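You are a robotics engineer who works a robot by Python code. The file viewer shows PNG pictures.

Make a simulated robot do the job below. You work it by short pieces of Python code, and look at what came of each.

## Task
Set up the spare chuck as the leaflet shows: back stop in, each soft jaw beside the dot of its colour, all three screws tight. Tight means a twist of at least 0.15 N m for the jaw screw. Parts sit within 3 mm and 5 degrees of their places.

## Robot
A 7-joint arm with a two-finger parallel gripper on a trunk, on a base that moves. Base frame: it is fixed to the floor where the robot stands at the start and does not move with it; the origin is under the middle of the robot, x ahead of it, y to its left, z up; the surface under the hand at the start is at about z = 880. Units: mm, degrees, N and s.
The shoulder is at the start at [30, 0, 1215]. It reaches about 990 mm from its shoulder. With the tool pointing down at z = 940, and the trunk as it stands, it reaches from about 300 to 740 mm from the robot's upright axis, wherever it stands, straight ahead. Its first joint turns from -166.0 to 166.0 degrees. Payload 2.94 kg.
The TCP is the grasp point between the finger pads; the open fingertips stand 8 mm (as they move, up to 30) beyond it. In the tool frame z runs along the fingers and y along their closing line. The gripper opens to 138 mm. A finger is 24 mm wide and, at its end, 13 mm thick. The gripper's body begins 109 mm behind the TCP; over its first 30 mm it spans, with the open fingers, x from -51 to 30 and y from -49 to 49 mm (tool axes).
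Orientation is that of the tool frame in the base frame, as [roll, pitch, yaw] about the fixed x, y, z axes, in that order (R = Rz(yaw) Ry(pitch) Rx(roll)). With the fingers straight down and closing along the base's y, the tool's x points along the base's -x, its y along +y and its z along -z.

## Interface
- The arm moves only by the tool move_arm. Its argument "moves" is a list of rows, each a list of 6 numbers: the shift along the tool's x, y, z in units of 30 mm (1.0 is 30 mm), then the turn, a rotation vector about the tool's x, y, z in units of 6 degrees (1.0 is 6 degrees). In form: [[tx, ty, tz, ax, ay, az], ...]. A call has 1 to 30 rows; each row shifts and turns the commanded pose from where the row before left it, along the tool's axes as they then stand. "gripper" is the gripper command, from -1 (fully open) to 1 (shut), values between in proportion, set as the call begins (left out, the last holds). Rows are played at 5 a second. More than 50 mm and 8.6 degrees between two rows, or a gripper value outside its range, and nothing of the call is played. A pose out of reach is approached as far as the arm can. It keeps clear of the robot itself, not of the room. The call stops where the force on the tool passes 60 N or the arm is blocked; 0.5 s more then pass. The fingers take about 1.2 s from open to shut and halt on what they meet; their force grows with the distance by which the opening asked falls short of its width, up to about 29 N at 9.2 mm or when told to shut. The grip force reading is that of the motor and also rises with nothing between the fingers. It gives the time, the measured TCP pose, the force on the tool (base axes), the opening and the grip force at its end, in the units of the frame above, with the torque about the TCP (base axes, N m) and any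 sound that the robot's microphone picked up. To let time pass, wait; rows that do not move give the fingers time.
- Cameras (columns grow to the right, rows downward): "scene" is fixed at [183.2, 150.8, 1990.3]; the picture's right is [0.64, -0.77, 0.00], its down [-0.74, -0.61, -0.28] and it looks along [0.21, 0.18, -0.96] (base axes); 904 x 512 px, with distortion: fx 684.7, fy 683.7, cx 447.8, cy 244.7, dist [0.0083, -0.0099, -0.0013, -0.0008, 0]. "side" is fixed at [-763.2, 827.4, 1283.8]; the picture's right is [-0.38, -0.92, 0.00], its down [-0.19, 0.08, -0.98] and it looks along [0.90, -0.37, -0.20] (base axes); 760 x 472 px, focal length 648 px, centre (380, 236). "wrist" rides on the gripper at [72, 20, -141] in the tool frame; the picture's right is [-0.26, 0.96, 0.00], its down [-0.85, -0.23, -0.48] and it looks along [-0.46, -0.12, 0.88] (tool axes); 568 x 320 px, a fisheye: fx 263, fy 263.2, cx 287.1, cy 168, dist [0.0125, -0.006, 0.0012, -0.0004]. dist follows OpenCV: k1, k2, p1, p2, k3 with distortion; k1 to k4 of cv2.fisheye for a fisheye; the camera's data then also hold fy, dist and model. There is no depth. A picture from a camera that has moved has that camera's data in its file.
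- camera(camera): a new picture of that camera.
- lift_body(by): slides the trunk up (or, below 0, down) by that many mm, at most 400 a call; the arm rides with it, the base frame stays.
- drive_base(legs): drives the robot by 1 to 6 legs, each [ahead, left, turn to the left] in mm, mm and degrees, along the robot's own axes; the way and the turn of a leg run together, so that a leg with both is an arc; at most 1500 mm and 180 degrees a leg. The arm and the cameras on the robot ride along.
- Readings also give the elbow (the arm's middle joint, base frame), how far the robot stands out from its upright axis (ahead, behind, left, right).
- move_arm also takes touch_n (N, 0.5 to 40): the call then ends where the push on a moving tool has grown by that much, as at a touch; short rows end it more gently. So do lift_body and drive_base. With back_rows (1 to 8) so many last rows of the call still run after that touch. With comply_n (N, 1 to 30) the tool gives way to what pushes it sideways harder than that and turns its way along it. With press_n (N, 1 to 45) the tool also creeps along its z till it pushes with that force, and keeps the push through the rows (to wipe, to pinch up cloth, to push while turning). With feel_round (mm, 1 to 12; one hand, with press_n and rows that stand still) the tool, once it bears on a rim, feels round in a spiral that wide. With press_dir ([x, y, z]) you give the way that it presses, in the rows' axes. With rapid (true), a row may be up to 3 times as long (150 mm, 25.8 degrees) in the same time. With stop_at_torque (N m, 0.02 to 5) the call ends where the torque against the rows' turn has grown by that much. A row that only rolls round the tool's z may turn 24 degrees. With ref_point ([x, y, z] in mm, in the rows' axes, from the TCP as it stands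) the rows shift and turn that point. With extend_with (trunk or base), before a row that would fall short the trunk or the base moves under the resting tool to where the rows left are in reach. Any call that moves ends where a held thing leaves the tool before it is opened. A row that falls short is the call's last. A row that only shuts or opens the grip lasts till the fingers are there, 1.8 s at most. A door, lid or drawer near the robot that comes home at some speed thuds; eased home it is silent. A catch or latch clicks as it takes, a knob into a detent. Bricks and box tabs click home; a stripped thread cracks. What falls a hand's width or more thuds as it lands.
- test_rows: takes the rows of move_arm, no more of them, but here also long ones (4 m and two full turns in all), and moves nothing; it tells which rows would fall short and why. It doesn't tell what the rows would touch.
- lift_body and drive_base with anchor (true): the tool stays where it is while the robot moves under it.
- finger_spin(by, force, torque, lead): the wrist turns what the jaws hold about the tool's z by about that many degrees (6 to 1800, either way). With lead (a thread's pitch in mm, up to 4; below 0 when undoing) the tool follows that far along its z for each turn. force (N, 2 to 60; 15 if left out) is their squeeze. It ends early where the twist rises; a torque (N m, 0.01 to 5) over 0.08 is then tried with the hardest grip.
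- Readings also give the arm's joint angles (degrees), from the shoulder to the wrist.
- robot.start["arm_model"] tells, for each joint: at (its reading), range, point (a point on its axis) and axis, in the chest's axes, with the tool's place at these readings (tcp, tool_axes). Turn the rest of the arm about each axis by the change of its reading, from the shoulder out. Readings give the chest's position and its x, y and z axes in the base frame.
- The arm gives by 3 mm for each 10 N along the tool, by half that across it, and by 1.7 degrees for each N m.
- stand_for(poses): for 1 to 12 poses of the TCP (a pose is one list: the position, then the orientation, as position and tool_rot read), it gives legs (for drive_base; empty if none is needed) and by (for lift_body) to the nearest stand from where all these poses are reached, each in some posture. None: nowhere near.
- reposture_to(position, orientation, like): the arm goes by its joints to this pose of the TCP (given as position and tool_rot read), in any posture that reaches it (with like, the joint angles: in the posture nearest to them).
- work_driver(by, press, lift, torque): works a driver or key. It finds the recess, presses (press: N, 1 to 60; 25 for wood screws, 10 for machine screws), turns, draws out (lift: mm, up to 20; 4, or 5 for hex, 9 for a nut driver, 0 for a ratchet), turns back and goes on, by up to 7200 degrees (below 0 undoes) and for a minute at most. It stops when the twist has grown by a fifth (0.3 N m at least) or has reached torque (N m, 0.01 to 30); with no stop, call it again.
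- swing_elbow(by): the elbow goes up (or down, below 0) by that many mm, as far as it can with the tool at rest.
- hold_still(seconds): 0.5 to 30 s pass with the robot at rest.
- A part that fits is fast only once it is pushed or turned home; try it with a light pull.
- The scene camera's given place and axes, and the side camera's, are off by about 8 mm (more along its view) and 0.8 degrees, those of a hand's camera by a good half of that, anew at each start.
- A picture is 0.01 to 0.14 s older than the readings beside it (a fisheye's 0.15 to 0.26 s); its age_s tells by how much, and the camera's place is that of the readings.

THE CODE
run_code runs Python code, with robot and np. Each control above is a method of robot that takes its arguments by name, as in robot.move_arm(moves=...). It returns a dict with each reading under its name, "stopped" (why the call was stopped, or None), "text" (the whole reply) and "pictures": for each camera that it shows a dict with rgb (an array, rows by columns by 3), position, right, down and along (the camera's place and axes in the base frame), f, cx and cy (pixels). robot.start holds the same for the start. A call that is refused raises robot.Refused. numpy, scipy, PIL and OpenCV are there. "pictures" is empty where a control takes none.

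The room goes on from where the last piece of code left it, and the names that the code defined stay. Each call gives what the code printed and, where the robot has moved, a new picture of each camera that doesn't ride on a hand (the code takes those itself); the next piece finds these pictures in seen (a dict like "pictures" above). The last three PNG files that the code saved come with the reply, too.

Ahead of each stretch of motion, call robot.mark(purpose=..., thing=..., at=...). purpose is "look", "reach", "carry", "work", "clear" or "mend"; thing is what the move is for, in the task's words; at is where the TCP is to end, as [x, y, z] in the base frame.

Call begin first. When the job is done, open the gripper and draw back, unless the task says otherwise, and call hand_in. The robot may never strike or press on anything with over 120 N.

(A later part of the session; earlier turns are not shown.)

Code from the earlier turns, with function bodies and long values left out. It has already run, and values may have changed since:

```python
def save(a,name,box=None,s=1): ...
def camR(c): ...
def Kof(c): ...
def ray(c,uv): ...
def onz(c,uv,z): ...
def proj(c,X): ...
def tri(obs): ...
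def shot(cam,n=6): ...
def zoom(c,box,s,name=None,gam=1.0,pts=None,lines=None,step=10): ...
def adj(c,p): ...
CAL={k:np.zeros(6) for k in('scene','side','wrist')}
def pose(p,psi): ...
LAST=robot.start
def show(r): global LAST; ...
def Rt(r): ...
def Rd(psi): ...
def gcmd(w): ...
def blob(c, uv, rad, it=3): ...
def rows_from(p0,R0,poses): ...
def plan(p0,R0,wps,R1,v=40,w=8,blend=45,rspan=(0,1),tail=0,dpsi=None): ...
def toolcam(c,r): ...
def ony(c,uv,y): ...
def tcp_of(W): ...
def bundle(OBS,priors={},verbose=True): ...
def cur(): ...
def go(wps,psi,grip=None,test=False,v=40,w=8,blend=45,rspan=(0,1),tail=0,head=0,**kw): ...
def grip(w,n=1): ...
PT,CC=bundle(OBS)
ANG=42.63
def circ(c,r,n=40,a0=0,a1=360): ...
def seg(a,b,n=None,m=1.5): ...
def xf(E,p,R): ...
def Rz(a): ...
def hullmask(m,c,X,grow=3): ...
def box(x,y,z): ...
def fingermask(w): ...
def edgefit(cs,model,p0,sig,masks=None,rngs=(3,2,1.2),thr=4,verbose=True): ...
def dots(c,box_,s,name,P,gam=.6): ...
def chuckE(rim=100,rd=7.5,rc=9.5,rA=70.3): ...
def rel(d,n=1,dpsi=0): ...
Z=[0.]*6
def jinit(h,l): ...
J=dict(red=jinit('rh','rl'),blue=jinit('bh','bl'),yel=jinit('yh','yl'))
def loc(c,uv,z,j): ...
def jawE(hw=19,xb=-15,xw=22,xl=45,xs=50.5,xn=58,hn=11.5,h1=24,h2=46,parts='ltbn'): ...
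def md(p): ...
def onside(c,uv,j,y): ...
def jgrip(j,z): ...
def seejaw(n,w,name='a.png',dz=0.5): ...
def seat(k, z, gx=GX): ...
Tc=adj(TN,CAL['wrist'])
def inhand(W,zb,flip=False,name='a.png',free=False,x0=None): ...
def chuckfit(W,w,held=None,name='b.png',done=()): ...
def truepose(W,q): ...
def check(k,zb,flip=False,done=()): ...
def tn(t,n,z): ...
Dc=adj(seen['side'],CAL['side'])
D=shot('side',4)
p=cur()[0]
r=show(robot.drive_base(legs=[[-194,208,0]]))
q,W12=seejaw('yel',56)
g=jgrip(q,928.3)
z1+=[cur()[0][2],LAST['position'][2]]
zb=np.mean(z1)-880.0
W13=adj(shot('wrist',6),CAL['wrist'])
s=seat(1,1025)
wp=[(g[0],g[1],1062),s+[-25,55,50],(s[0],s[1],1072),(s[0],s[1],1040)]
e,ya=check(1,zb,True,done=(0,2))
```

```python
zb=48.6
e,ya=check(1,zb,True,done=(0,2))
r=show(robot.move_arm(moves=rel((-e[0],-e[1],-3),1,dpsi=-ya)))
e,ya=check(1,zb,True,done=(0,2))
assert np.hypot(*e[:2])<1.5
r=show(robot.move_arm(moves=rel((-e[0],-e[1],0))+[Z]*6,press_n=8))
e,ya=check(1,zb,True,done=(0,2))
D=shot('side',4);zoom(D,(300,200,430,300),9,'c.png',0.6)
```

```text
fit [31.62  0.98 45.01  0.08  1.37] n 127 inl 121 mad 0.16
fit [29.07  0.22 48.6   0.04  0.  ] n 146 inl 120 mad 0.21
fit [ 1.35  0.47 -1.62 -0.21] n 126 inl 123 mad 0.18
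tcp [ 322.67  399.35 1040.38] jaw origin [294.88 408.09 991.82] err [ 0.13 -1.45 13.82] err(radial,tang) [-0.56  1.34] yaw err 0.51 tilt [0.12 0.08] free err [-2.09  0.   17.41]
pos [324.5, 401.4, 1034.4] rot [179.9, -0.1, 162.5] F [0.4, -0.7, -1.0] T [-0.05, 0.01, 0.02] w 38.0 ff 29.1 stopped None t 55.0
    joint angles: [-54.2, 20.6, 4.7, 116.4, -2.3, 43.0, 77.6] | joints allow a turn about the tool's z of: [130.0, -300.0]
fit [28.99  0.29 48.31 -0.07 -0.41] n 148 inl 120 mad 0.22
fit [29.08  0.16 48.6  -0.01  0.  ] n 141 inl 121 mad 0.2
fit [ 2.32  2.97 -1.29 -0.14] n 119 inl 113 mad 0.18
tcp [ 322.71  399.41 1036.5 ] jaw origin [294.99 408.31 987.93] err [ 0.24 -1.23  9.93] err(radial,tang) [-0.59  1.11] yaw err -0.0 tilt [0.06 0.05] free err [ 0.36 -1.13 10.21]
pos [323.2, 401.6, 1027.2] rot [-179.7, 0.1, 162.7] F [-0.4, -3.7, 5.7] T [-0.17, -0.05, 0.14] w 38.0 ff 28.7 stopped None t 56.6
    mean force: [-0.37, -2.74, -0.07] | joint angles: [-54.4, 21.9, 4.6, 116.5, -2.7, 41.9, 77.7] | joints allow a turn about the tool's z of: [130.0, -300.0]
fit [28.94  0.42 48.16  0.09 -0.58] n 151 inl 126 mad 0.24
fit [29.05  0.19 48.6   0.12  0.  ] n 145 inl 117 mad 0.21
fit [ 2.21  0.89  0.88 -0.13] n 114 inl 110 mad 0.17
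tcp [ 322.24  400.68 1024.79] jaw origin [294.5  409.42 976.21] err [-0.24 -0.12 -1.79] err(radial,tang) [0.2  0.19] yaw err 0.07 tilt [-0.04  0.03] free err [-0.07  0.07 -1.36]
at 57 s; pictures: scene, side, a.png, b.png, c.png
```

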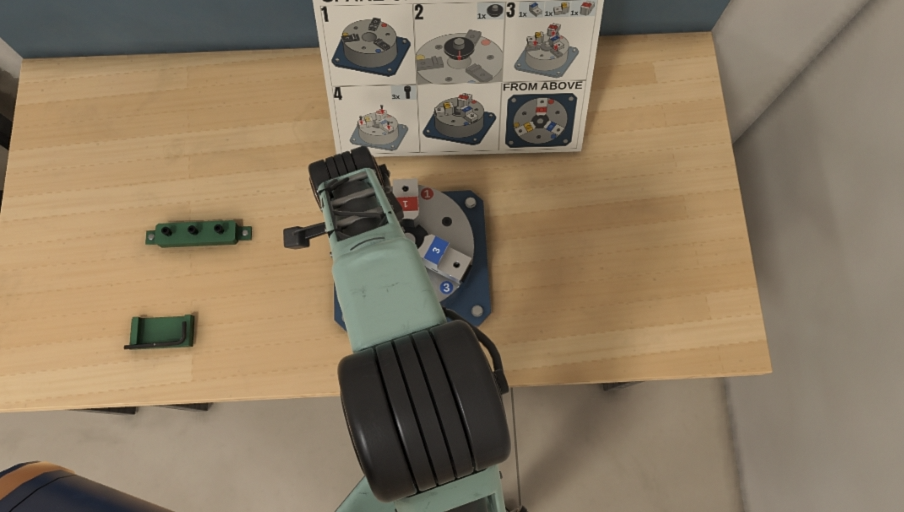

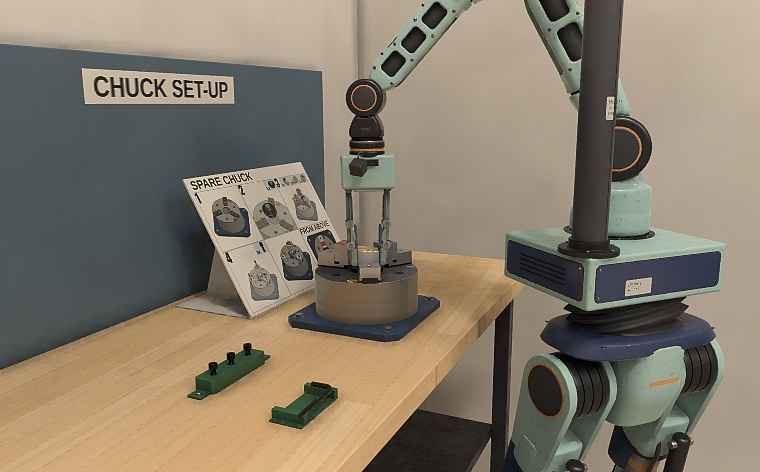

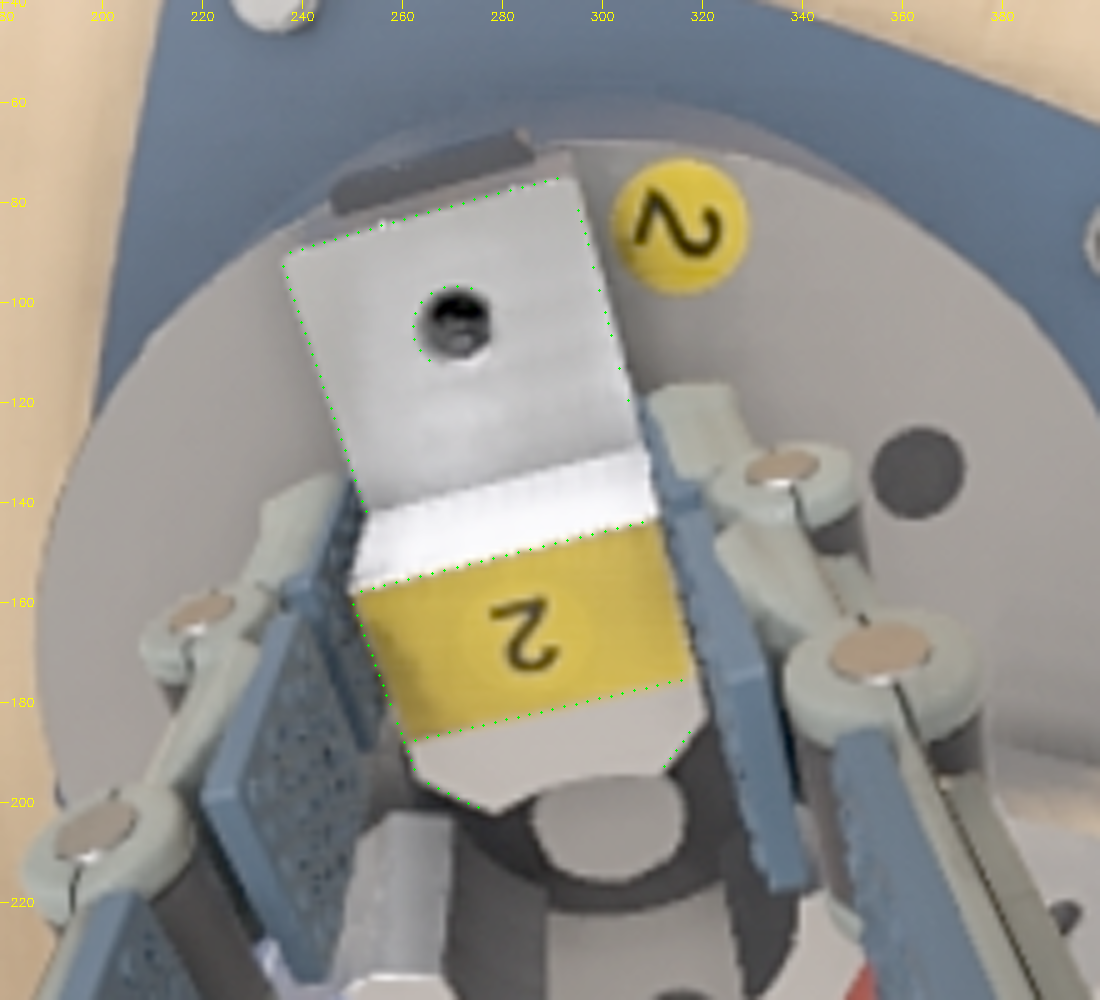

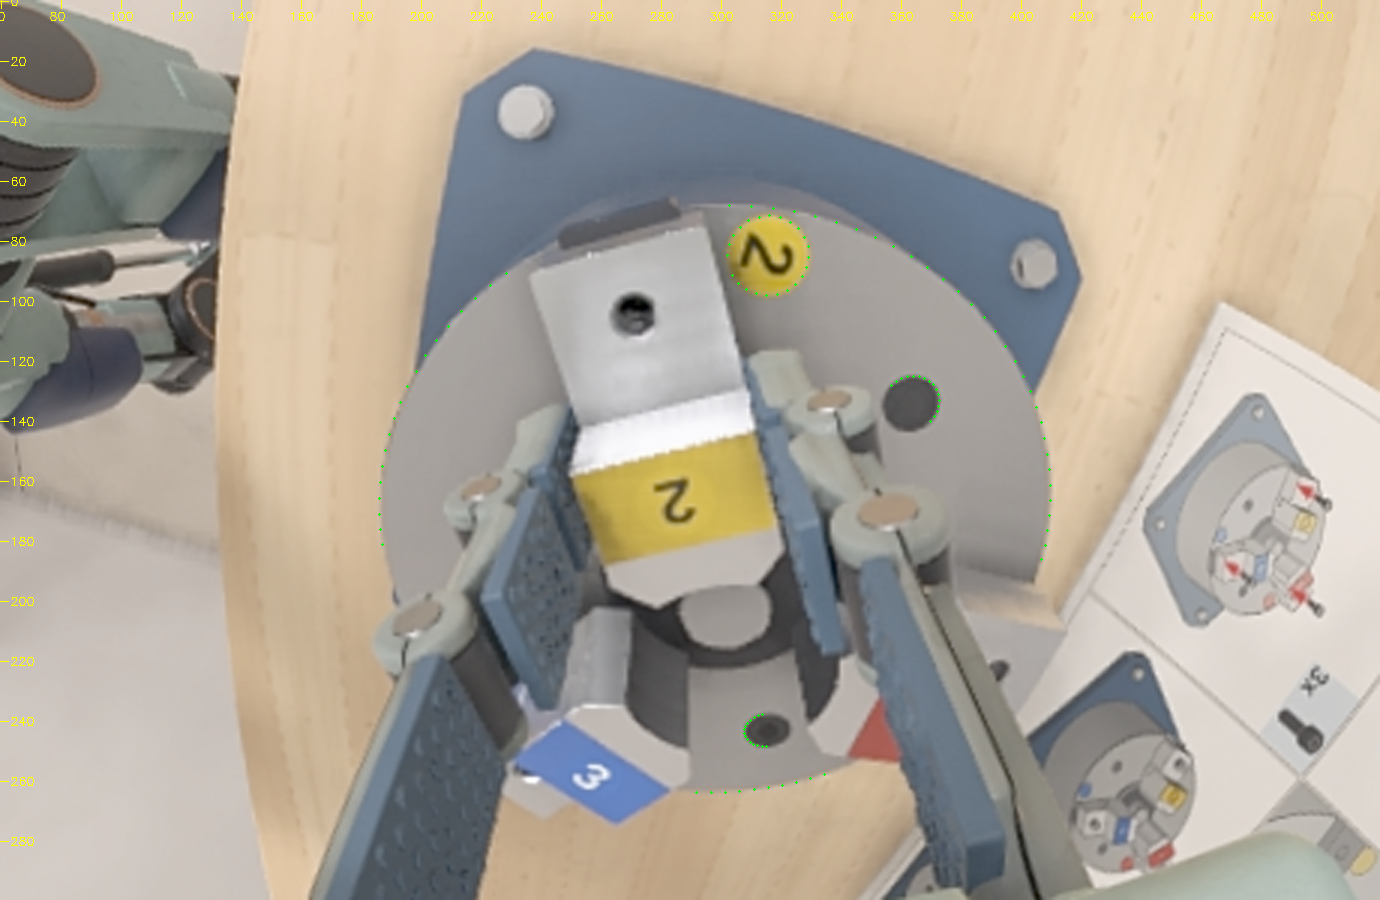

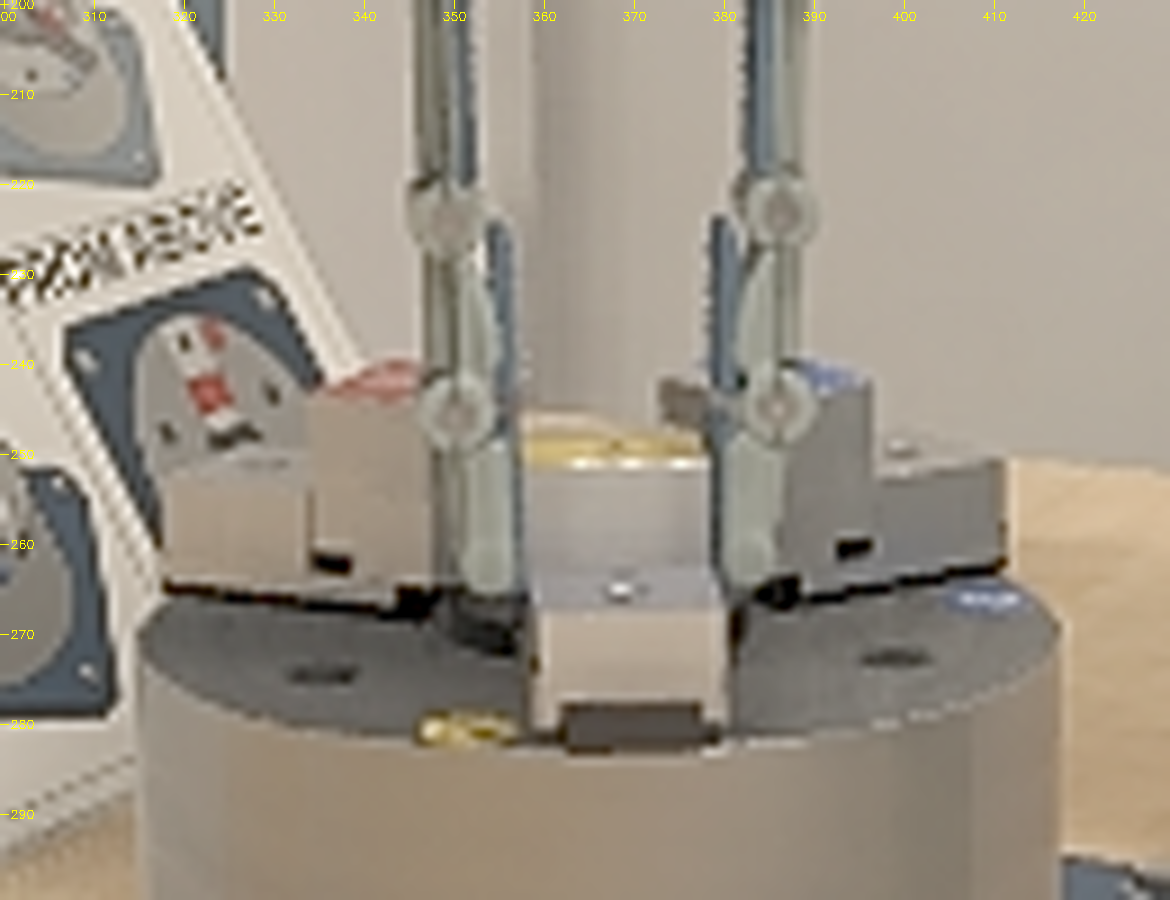

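```python
for n,uv in dict(s3=(440.3,67.7),s2=(487.5,48.7),s1=(524.2,34.8)).items(): print(n,PT[n],onz(W13,uv,916.4))
OFF=7.;HALF=57.
def sgrip(S,psi,xo,z): return np.r_[(np.array(S)-Rd(psi).apply([xo,0.2,0]))[:2],z]
robot.mark(purpose='clear',thing='yellow soft jaw',at=[s[0],s[1],1080])
grip(52)
psi=ANG+120+HALF;xo=-OFF
g=sgrip(PT['s3'],psi,xo,938)
robot.mark(purpose='reach',thing='first jaw screw',at=g.tolist())
p=cur()[0]
wp=[(p[0],p[1],1095),(g[0]+15,g[1]-35,1050),(g[0],g[1],1005),(g[0],g[1],972)]
go(wp,psi,test=True,rspan=(.15,.92))
go(wp,psi,rspan=(.15,.92))
W14=adj(shot('wrist',6),CAL['wrist'])
def seescrew(W,n):
    q,P=edgefit(W,lambda p:circ((p[0],p[1],916.2),p[2],40),[PT[n][0],PT[n][1],6.4],[3,3,.2],None,rngs=(4,2,1.2))
    u=proj(W,PT[n]).astype(int);dots(W,(u[0]-60,max(0,u[1]-50),u[0]+60,u[1]+50),8,'a.png',P[0],.45);return np.r_[q[:2],916.4]
S=seescrew(W14,'s3')
D=shot('side',6);zoom(D,(190,290,290,400),10,'b.png',0.5)
```

```text
s3 [208.07 652.89 916.36] [208.77 654.44 916.4 ]
s2 [179.11 683.81 916.5 ] [179.69 685.97 916.4 ]
s1 [150.37 714.72 916.4 ] [150.85 717.38 916.4 ]
pos [323.4, 401.8, 1027.5] rot [-179.7, 0.1, 162.7] F [-0.3, 0.3, -0.9] T [0.03, -0.04, 0.0] w 51.8 ff 0.0 stopped None t 58.0
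    mean force: [-0.09, -0.54, -1.05] | joint angles: [-54.4, 21.8, 4.6, 116.6, -2.7, 41.9, 77.7] | joints allow a turn about the tool's z of: [130.0, -300.0]
12 every row is in reach
pos [203.1, 649.9, 970.8] rot [179.9, 0.1, -140.8] F [0.2, -1.0, -0.5] T [0.0, -0.01, -0.01] w 51.8 ff 0.0 stopped None t 60.8
    joint angles: [-70.8, 53.2, 16.9, 71.9, -16.1, 56.9, 50.6] | joints allow a turn about the tool's z of: [150.0, -240.0]
    cam-tcp [203.43 650.94 970.77] err [ 0.63  2.66 -1.23] rot err [ 0.22  0.12 -0.32]
fit [209.67 652.82   6.56] n 36 inl 34 mad 0.18
at 61 s; pictures: scene, side, a.png, b.png
```

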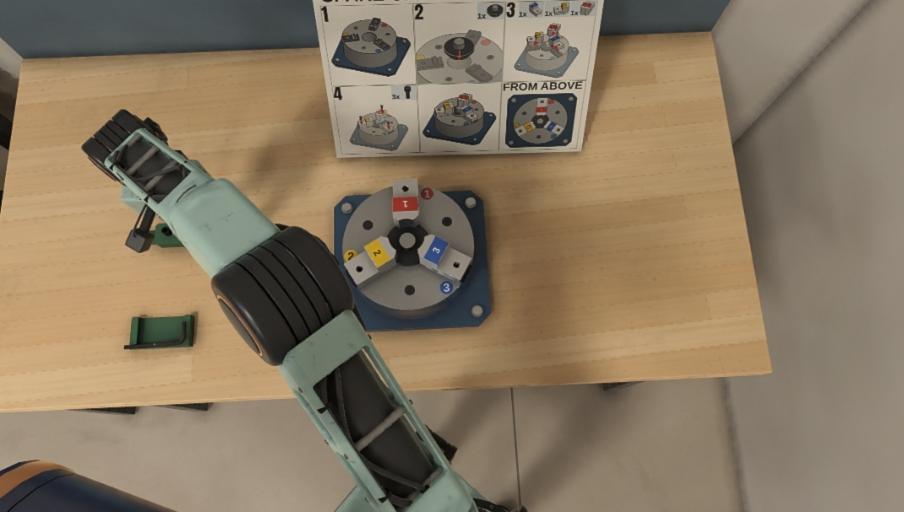

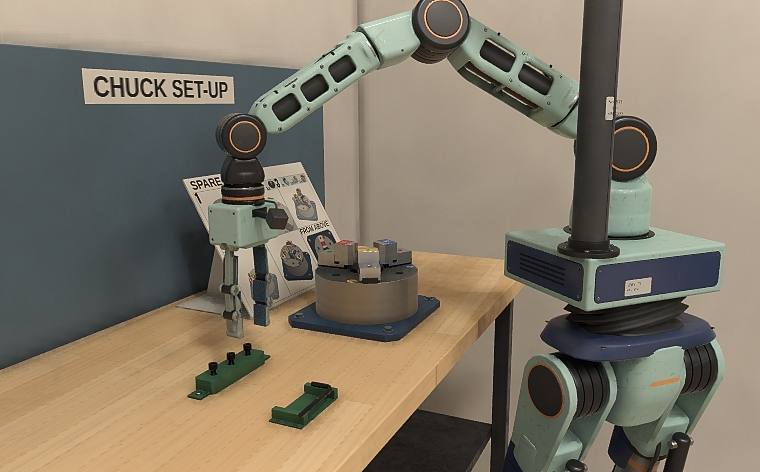

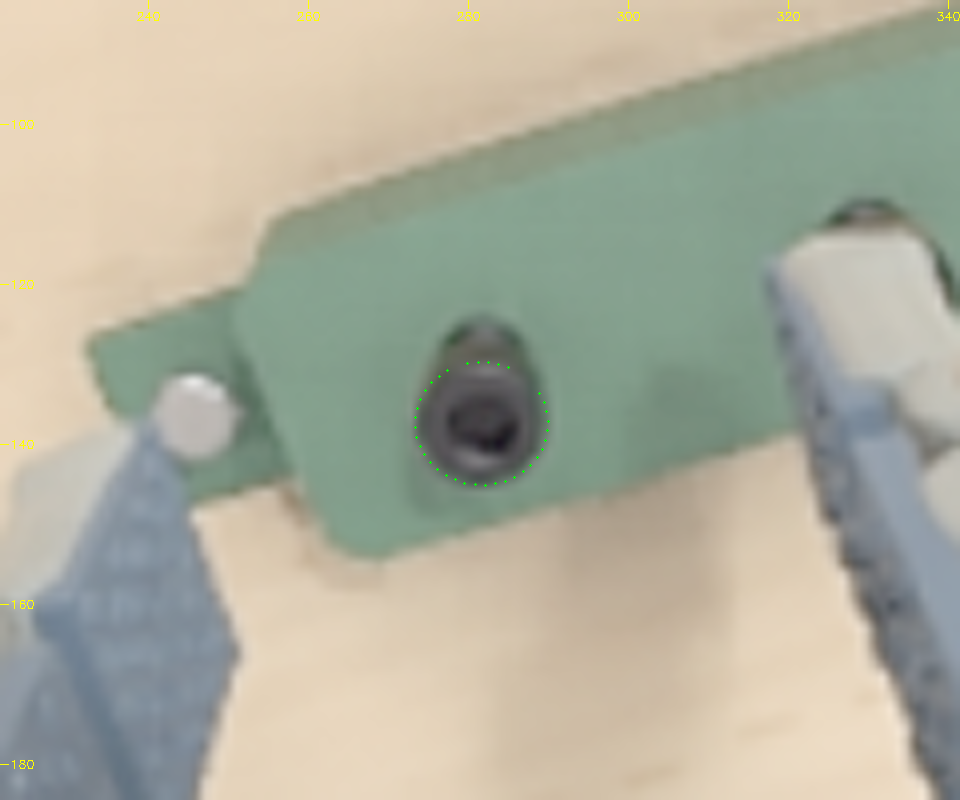

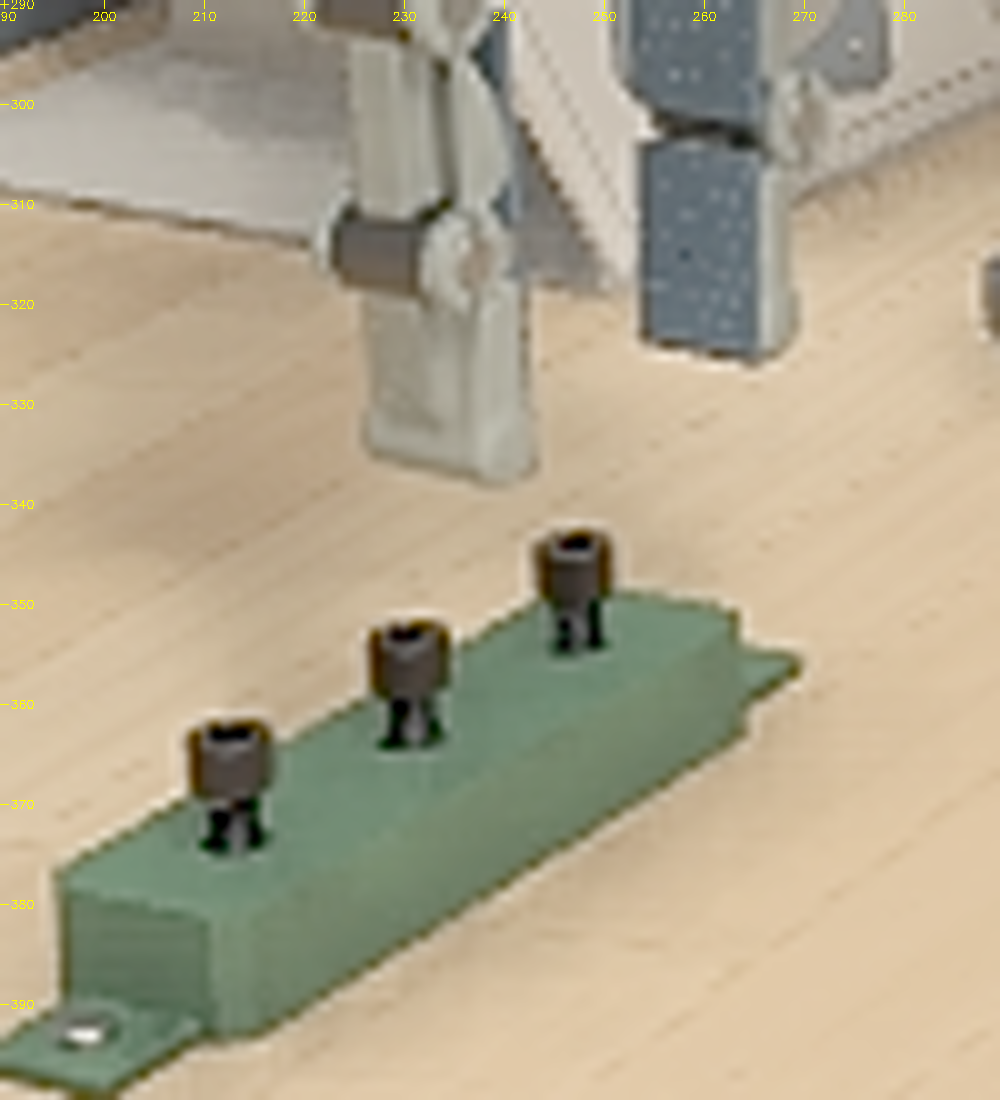

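```python
g=sgrip(S,psi,xo,938)
go([g],psi,grip=26,v=15)
def headtool(z=21.6,name='a.png',x0=None):
    W=adj(shot('wrist',6),CAL['wrist']);T=dict(Tc);T['rgb']=W['rgb']
    q,P=edgefit(T,lambda p:circ((p[0],p[1],z),p[2],40),[xo if x0 is None else x0,0,6.5],[3,3,.1],None,rngs=(4,2,1.2))
    dots(T,(235,100,335,190),10,name,P[0],.45);return q,W
q,W15=headtool()
D=shot('side',6);zoom(D,(200,290,290,380),10,'b.png',0.5)
r=robot.camera(camera='wrist');print(r['text'])
```

```text
pos [204.3, 646.7, 937.2] rot [-179.9, 0.1, -140.5] F [0.6, -0.2, -0.8] T [-0.02, 0.05, 0.02] w 25.4 ff 0.0 stopped None t 61.9
    joint angles: [-71.1, 56.0, 16.1, 72.4, -16.8, 53.9, 50.7] | joints allow a turn about the tool's z of: [150.0, -240.0]
    cam-tcp [204.25 646.63 937.7 ] err [-0.16 -1.57 -0.3 ] rot err [-0.02 -0.09 -0.1 ]
fit [-7.08  0.58  6.4 ] n 38 inl 34 mad 0.15
taken
at 62 s; pictures: scene, side, a.png, b.png
```

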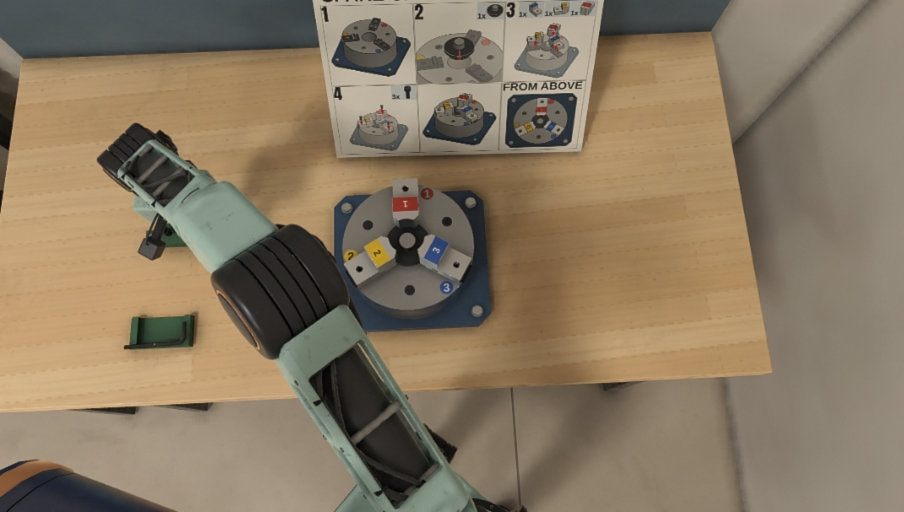

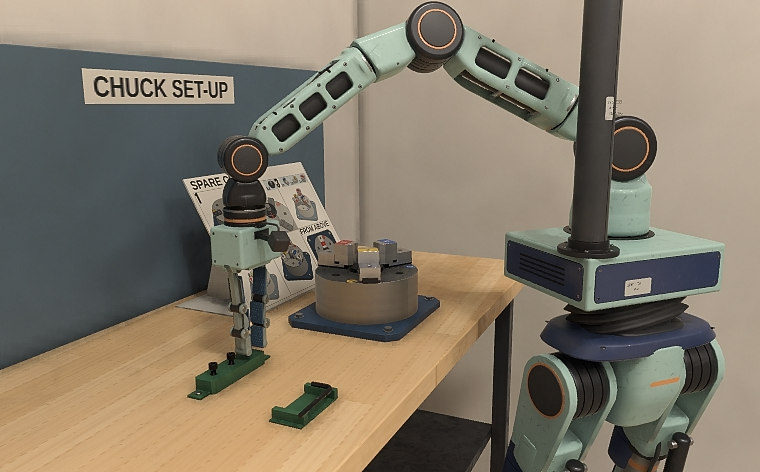

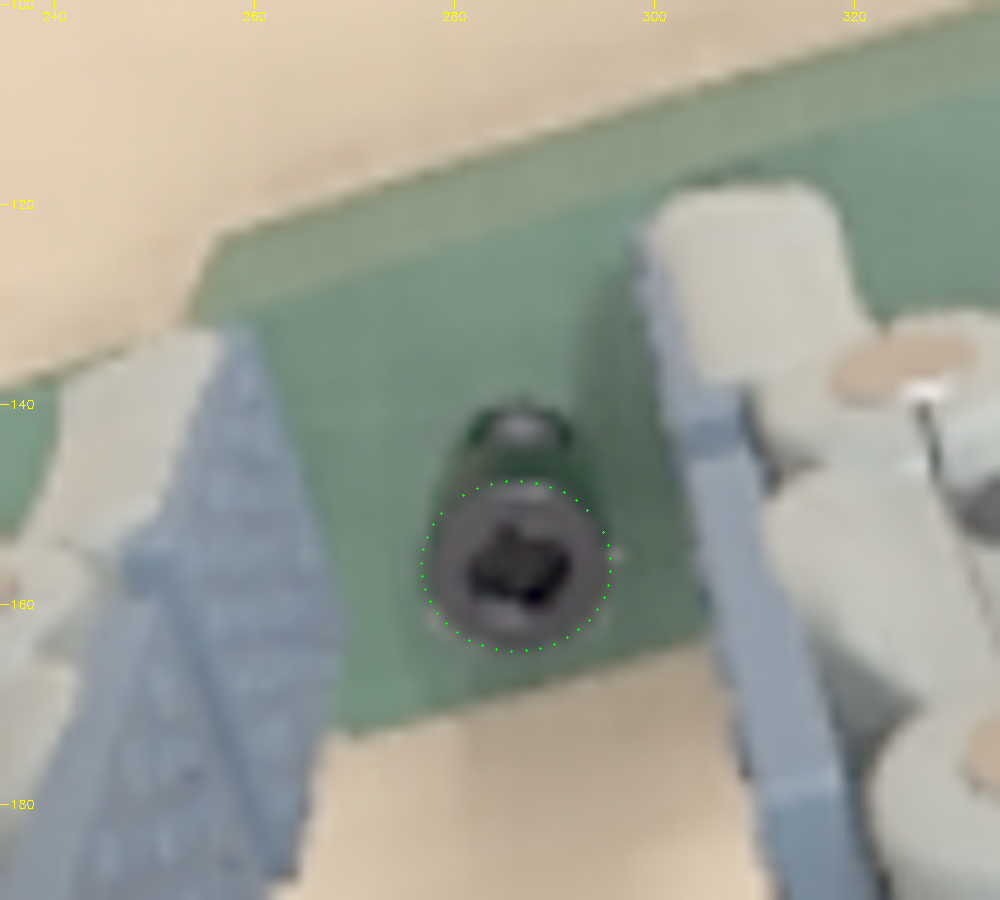

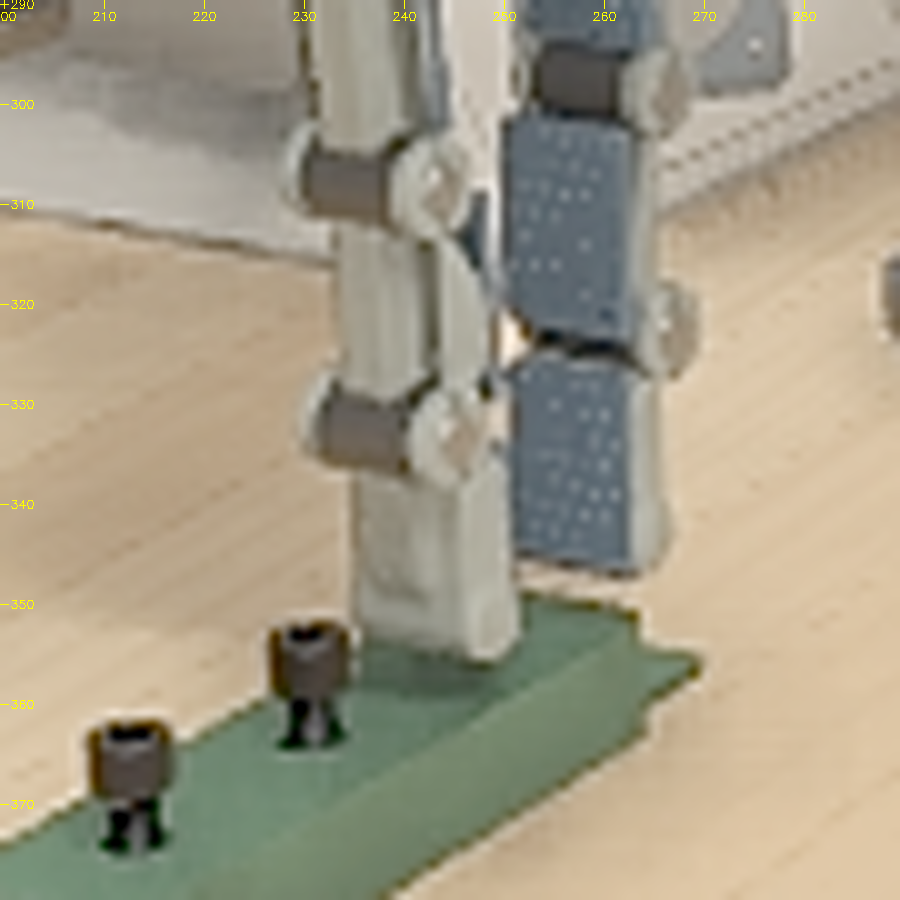

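```python
grip(0)
q,W=headtool()
assert 9<LAST['gripper_width']<15
hole=seat(1,1000.4,0)
s=sgrip(hole,psi,xo,1038)
robot.mark(purpose='carry',thing='first jaw screw',at=s.tolist())
p=cur()[0]
wp=[(p[0],p[1],1030),s+[-25,70,52],(s[0],s[1],1090),(s[0],s[1],1068)]
go(wp,psi,test=True)
go(wp,psi)
q,W16=headtool()
def chuckfit2(W,w,name='b.png'):
    return chuckfit(W,w,None,name,done=(0,1,2))
qq=chuckfit2(W16,13);pt,Rtt=truepose(W16,qq)
print('head',pt+Rtt.apply([q[0],q[1],21.6]),'hole',hole)
D=shot('side',6);zoom(D,(335,220,405,290),14,'c.png',0.6,pts=[proj(Dc,hole),proj(Dc,hole+[0,0,30])])
```

```text
pos [204.3, 646.7, 937.2] rot [-179.9, 0.1, -140.5] F [-0.3, 0.8, -0.2] T [0.01, 0.01, 0.02] w 13.2 ff 28.3 stopped None t 62.7
    mean force: [0.25, -0.08, 0.0] | joint angles: [-71.1, 56.0, 16.1, 72.5, -16.8, 53.8, 50.7] | joints allow a turn about the tool's z of: [150.0, -240.0]
fit [-6.28 -0.92  4.88] n 33 inl 24 mad 0.27
12 every row is in reach
pos [291.6, 404.6, 1068.2] rot [-179.8, 0.0, -140.5] F [0.5, -0.2, -0.9] T [-0.02, -0.02, 0.03] w 13.2 ff 28.6 stopped None t 65.5
    joint angles: [-46.5, 16.2, 18.3, 117.3, -7.1, 47.4, 29.2] | joints allow a turn about the tool's z of: [150.0, -250.0]
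    cam-tcp [ 290.95  406.25 1068.44] err [1.47 1.33 0.44] rot err [-0.11 -0.17 -0.14]
fit [-8.25  0.1   6.34] n 29 inl 23 mad 0.13
fit [ 1.29  0.65 -0.49  0.4 ] n 87 inl 82 mad 0.19
head [ 296.2   411.42 1047.34] hole [ 294.75  409.54 1000.4 ]
at 65 s; pictures: scene, side, a.png, b.png, c.png
```

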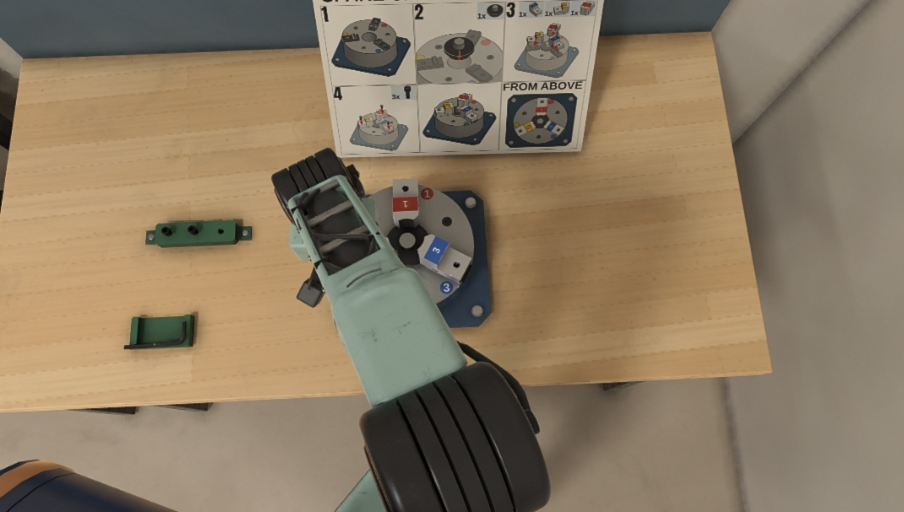

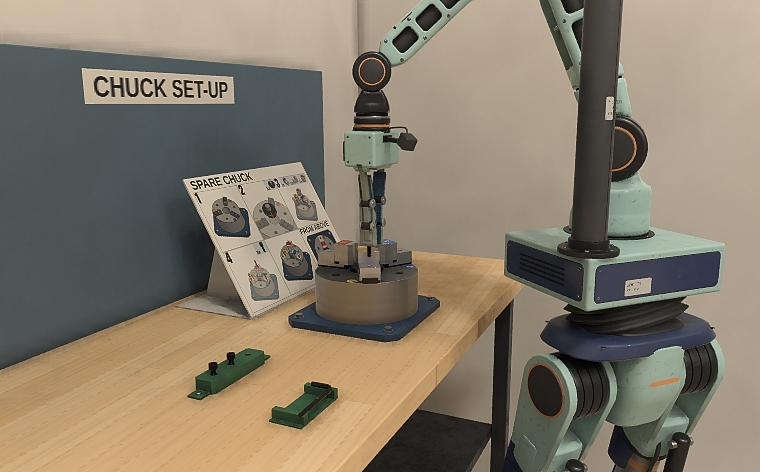

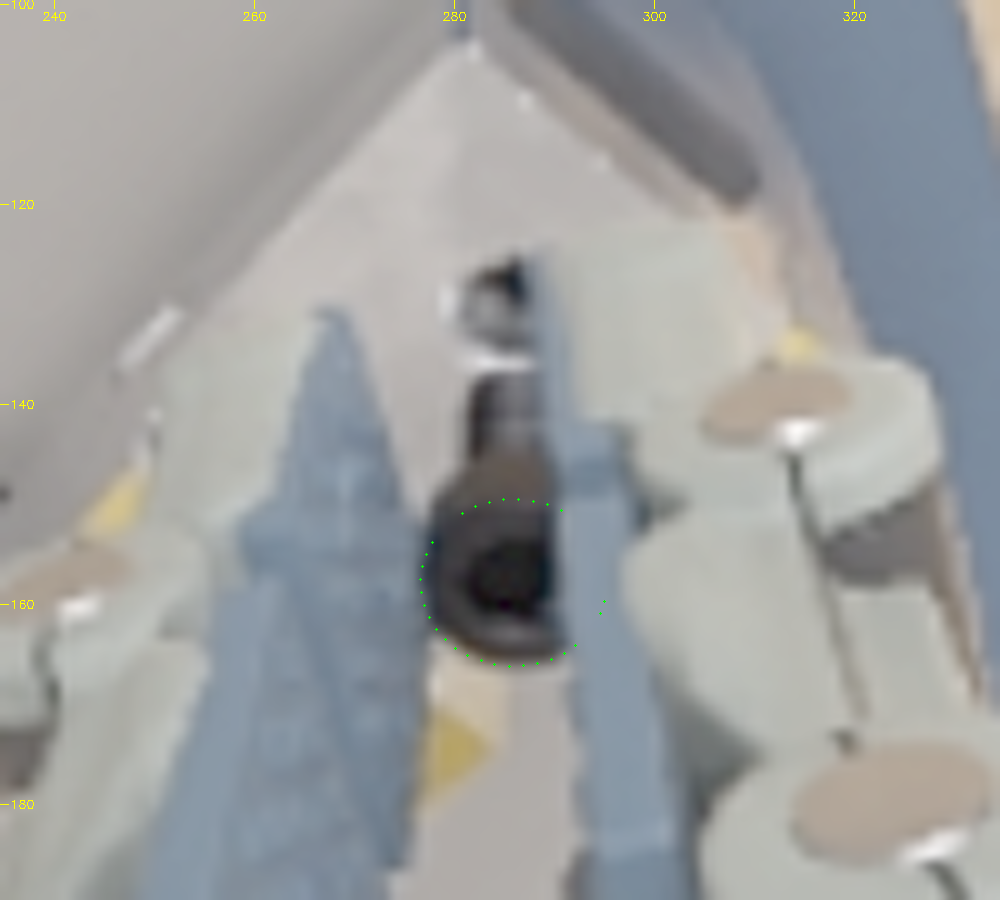

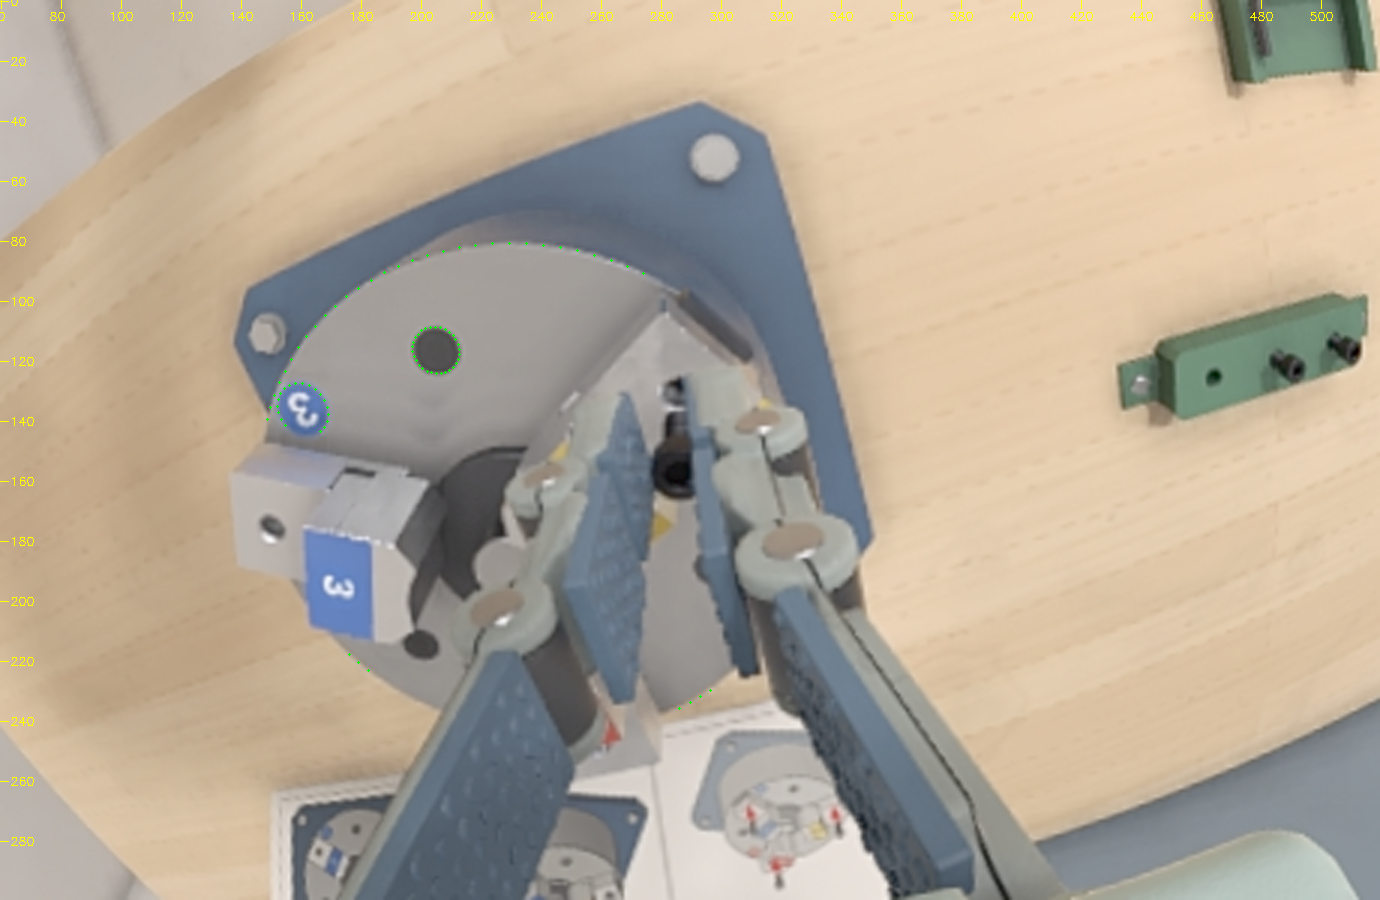

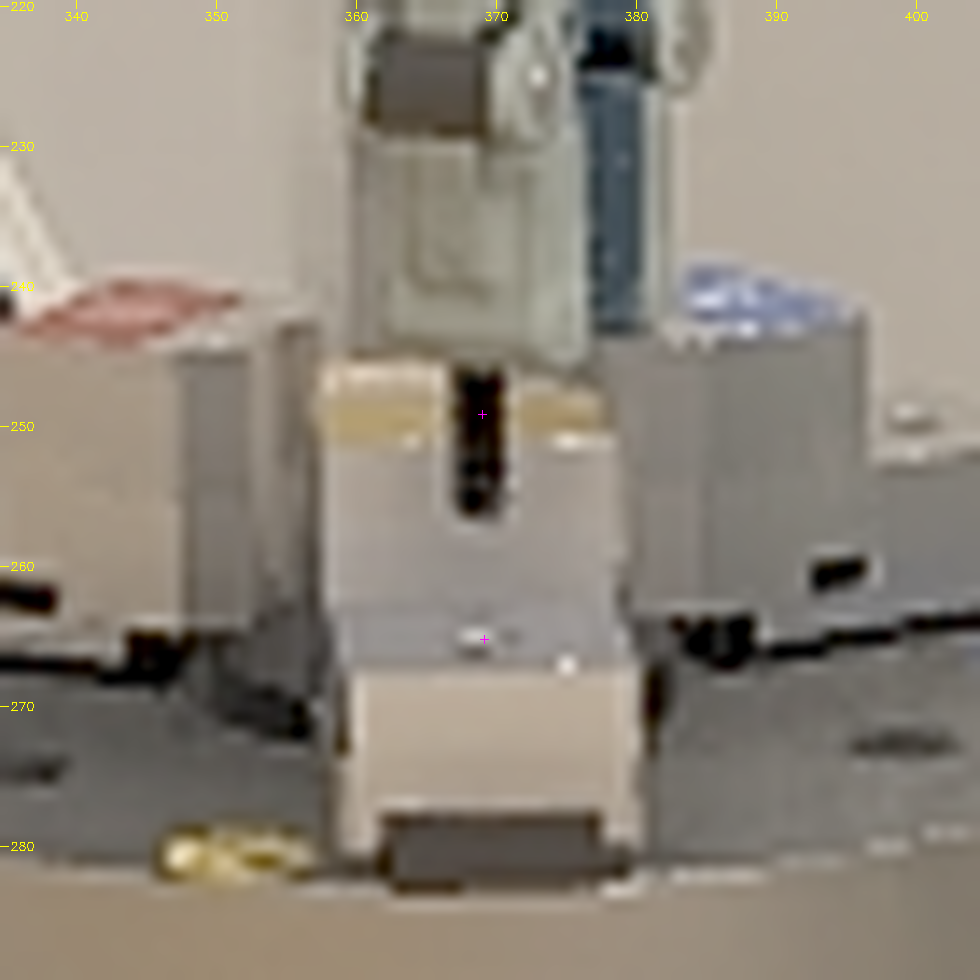

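```python
print('pt',pt,Rtt.as_euler('xyz',degrees=True))
print('hole in tool by chuck',Rtt.inv().apply(hole-pt),proj(Tc,Rtt.inv().apply(hole-pt)))
print('hole direct',onz(Tc,(284.6,130.4),68.5))
for z in(50,51.5):print('tip near edge',onz(Tc,(286,136.8),z),'left',onz(Tc,(281.4,141.3),z))
print('head',onz(Tc,(285.8,157.4),21.6),onz(Tc,(286.2,156.2),21.6))
T=dict(Tc);T['rgb']=W16['rgb']
L=[proj(Tc,circ(Rtt.inv().apply(hole-pt),5.5,40)[:,:3]),proj(Tc,circ((-7.8,0.1,50.5),4,40)[:,:3]),proj(Tc,circ((-7.8,0.1,30),6.5,40)[:,:3]),proj(Tc,circ((-7.8,0.1,21.6),6.5,40)[:,:3])]
zoom(T,(255,110,315,175),16,'a.png',.6,lines=L)
g=D['rgb'].astype(float).mean(2)
for v in range(246,258):
    row=g[v,364:375];w=np.clip(np.median(row[[0,1,-1,-2]])-row,0,None);print(v,(w@np.arange(364,375)/w.sum()).round(2),w.max().round())
print(proj(Dc,pt+Rtt.apply([[-7.8,.1,32],[-7.8,.1,51.5]])),proj(Dc,hole),proj(Dc,seat(1,982.4,0)))
```

```text
pt [ 289.8   406.18 1068.93] [-179.81    0.06 -140.91]
hole in tool by chuck [-5.89 -0.28 68.54] [284.76 130.45]
hole direct [-5.79 -0.4  68.5 ]
tip near edge [-4.46  1.18 50.  ] left [-7.17 -3.24 50.  ]
tip near edge [-5.05  1.02 51.5 ] left [-7.78 -3.43 51.5 ]
head [-7.86  0.14 21.6 ] [-7.06  0.64 21.6 ]
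246 369.8 86.0
247 369.02 126.0
248 368.72 104.0
249 368.91 104.0
250 368.83 98.0
251 368.78 115.0
252 368.69 96.0
253 368.76 105.0
254 368.62 94.0
255 368.68 103.0
256 368.62 98.0
257 369.01 22.0
[[367.93 245.54]
 [368.02 256.02]] [369.11 265.2 ] [369.19 274.77]
at 65 s; pictures: a.png
```

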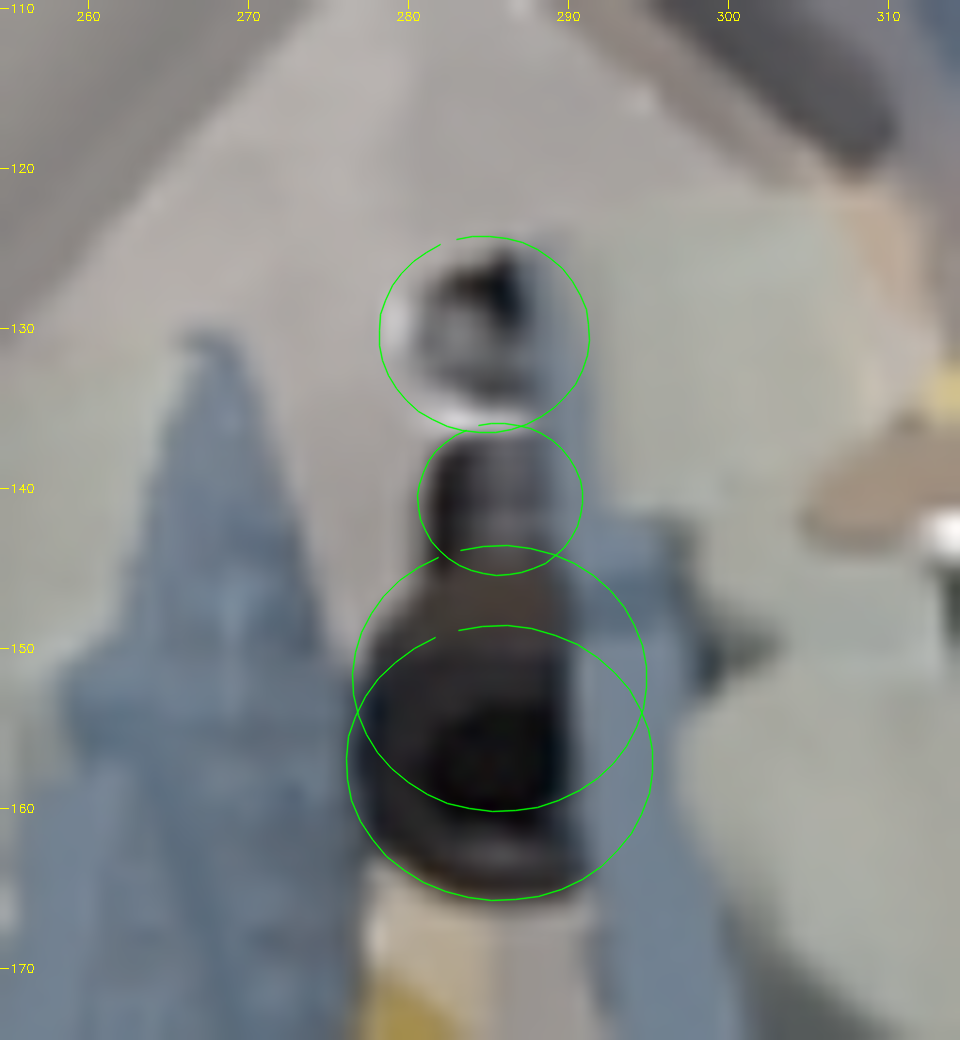

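```python
def trow(x=0,y=0,z=0,a=0,n=1): return [[x/30/n,y/30/n,z/30/n,0,0,a/6/n]]*n
def where(k,w=13,name='b.png',verbose=True):
    W=adj(shot('wrist',4),CAL['wrist']);qq=chuckfit2(W,w,name);pt,Rtt=truepose(W,qq)
    h=Rtt.inv().apply(seat(k,1000.4,0)-pt)
    if verbose: print('true tcp',pt,'rot',Rtt.as_euler('xyz',degrees=True),'hole in tool',h)
    return h,pt,Rtt,W
show(robot.move_arm(moves=trow(1.5,-0.4,11,n=2)))
h,pt,Rtt,W=where(1)
dx=h[0]+7.5;dy=h[1]-0.1
assert np.hypot(dx,dy)<1.5
show(robot.move_arm(moves=trow(dx,dy,0)+[Z]*9,press_n=4))
h,pt,Rtt,W=where(1)
zoom(W,(220,80,360,200),8,'a.png',.6)
D=shot('side',6);zoom(D,(335,220,405,290),14,'c.png',0.6)
```

```text
pos [289.5, 404.3, 1056.9] rot [-179.9, 0.1, -140.5] F [-0.5, 0.8, -1.7] T [0.02, -0.01, -0.01] w 13.2 ff 28.8 stopped None t 66.3
    joint angles: [-46.7, 17.1, 18.2, 118.4, -7.6, 45.6, 29.7] | joints allow a turn about the tool's z of: [150.0, -250.0]
fit [ 2.3  -0.6   0.76 -0.09] n 85 inl 77 mad 0.17
true tcp [ 287.16  404.17 1056.47] rot [-179.9    -0.   -140.42] hole in tool [-9.27 -0.6  56.07]
Traceback (most recent call last):
  File "code34", line 11, in <module>
    assert np.hypot(dx,dy)<1.5
           ^^^^^^^^^^^^^^^^^^^
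AssertionError
at 66 s; pictures: scene, side, b.png
```

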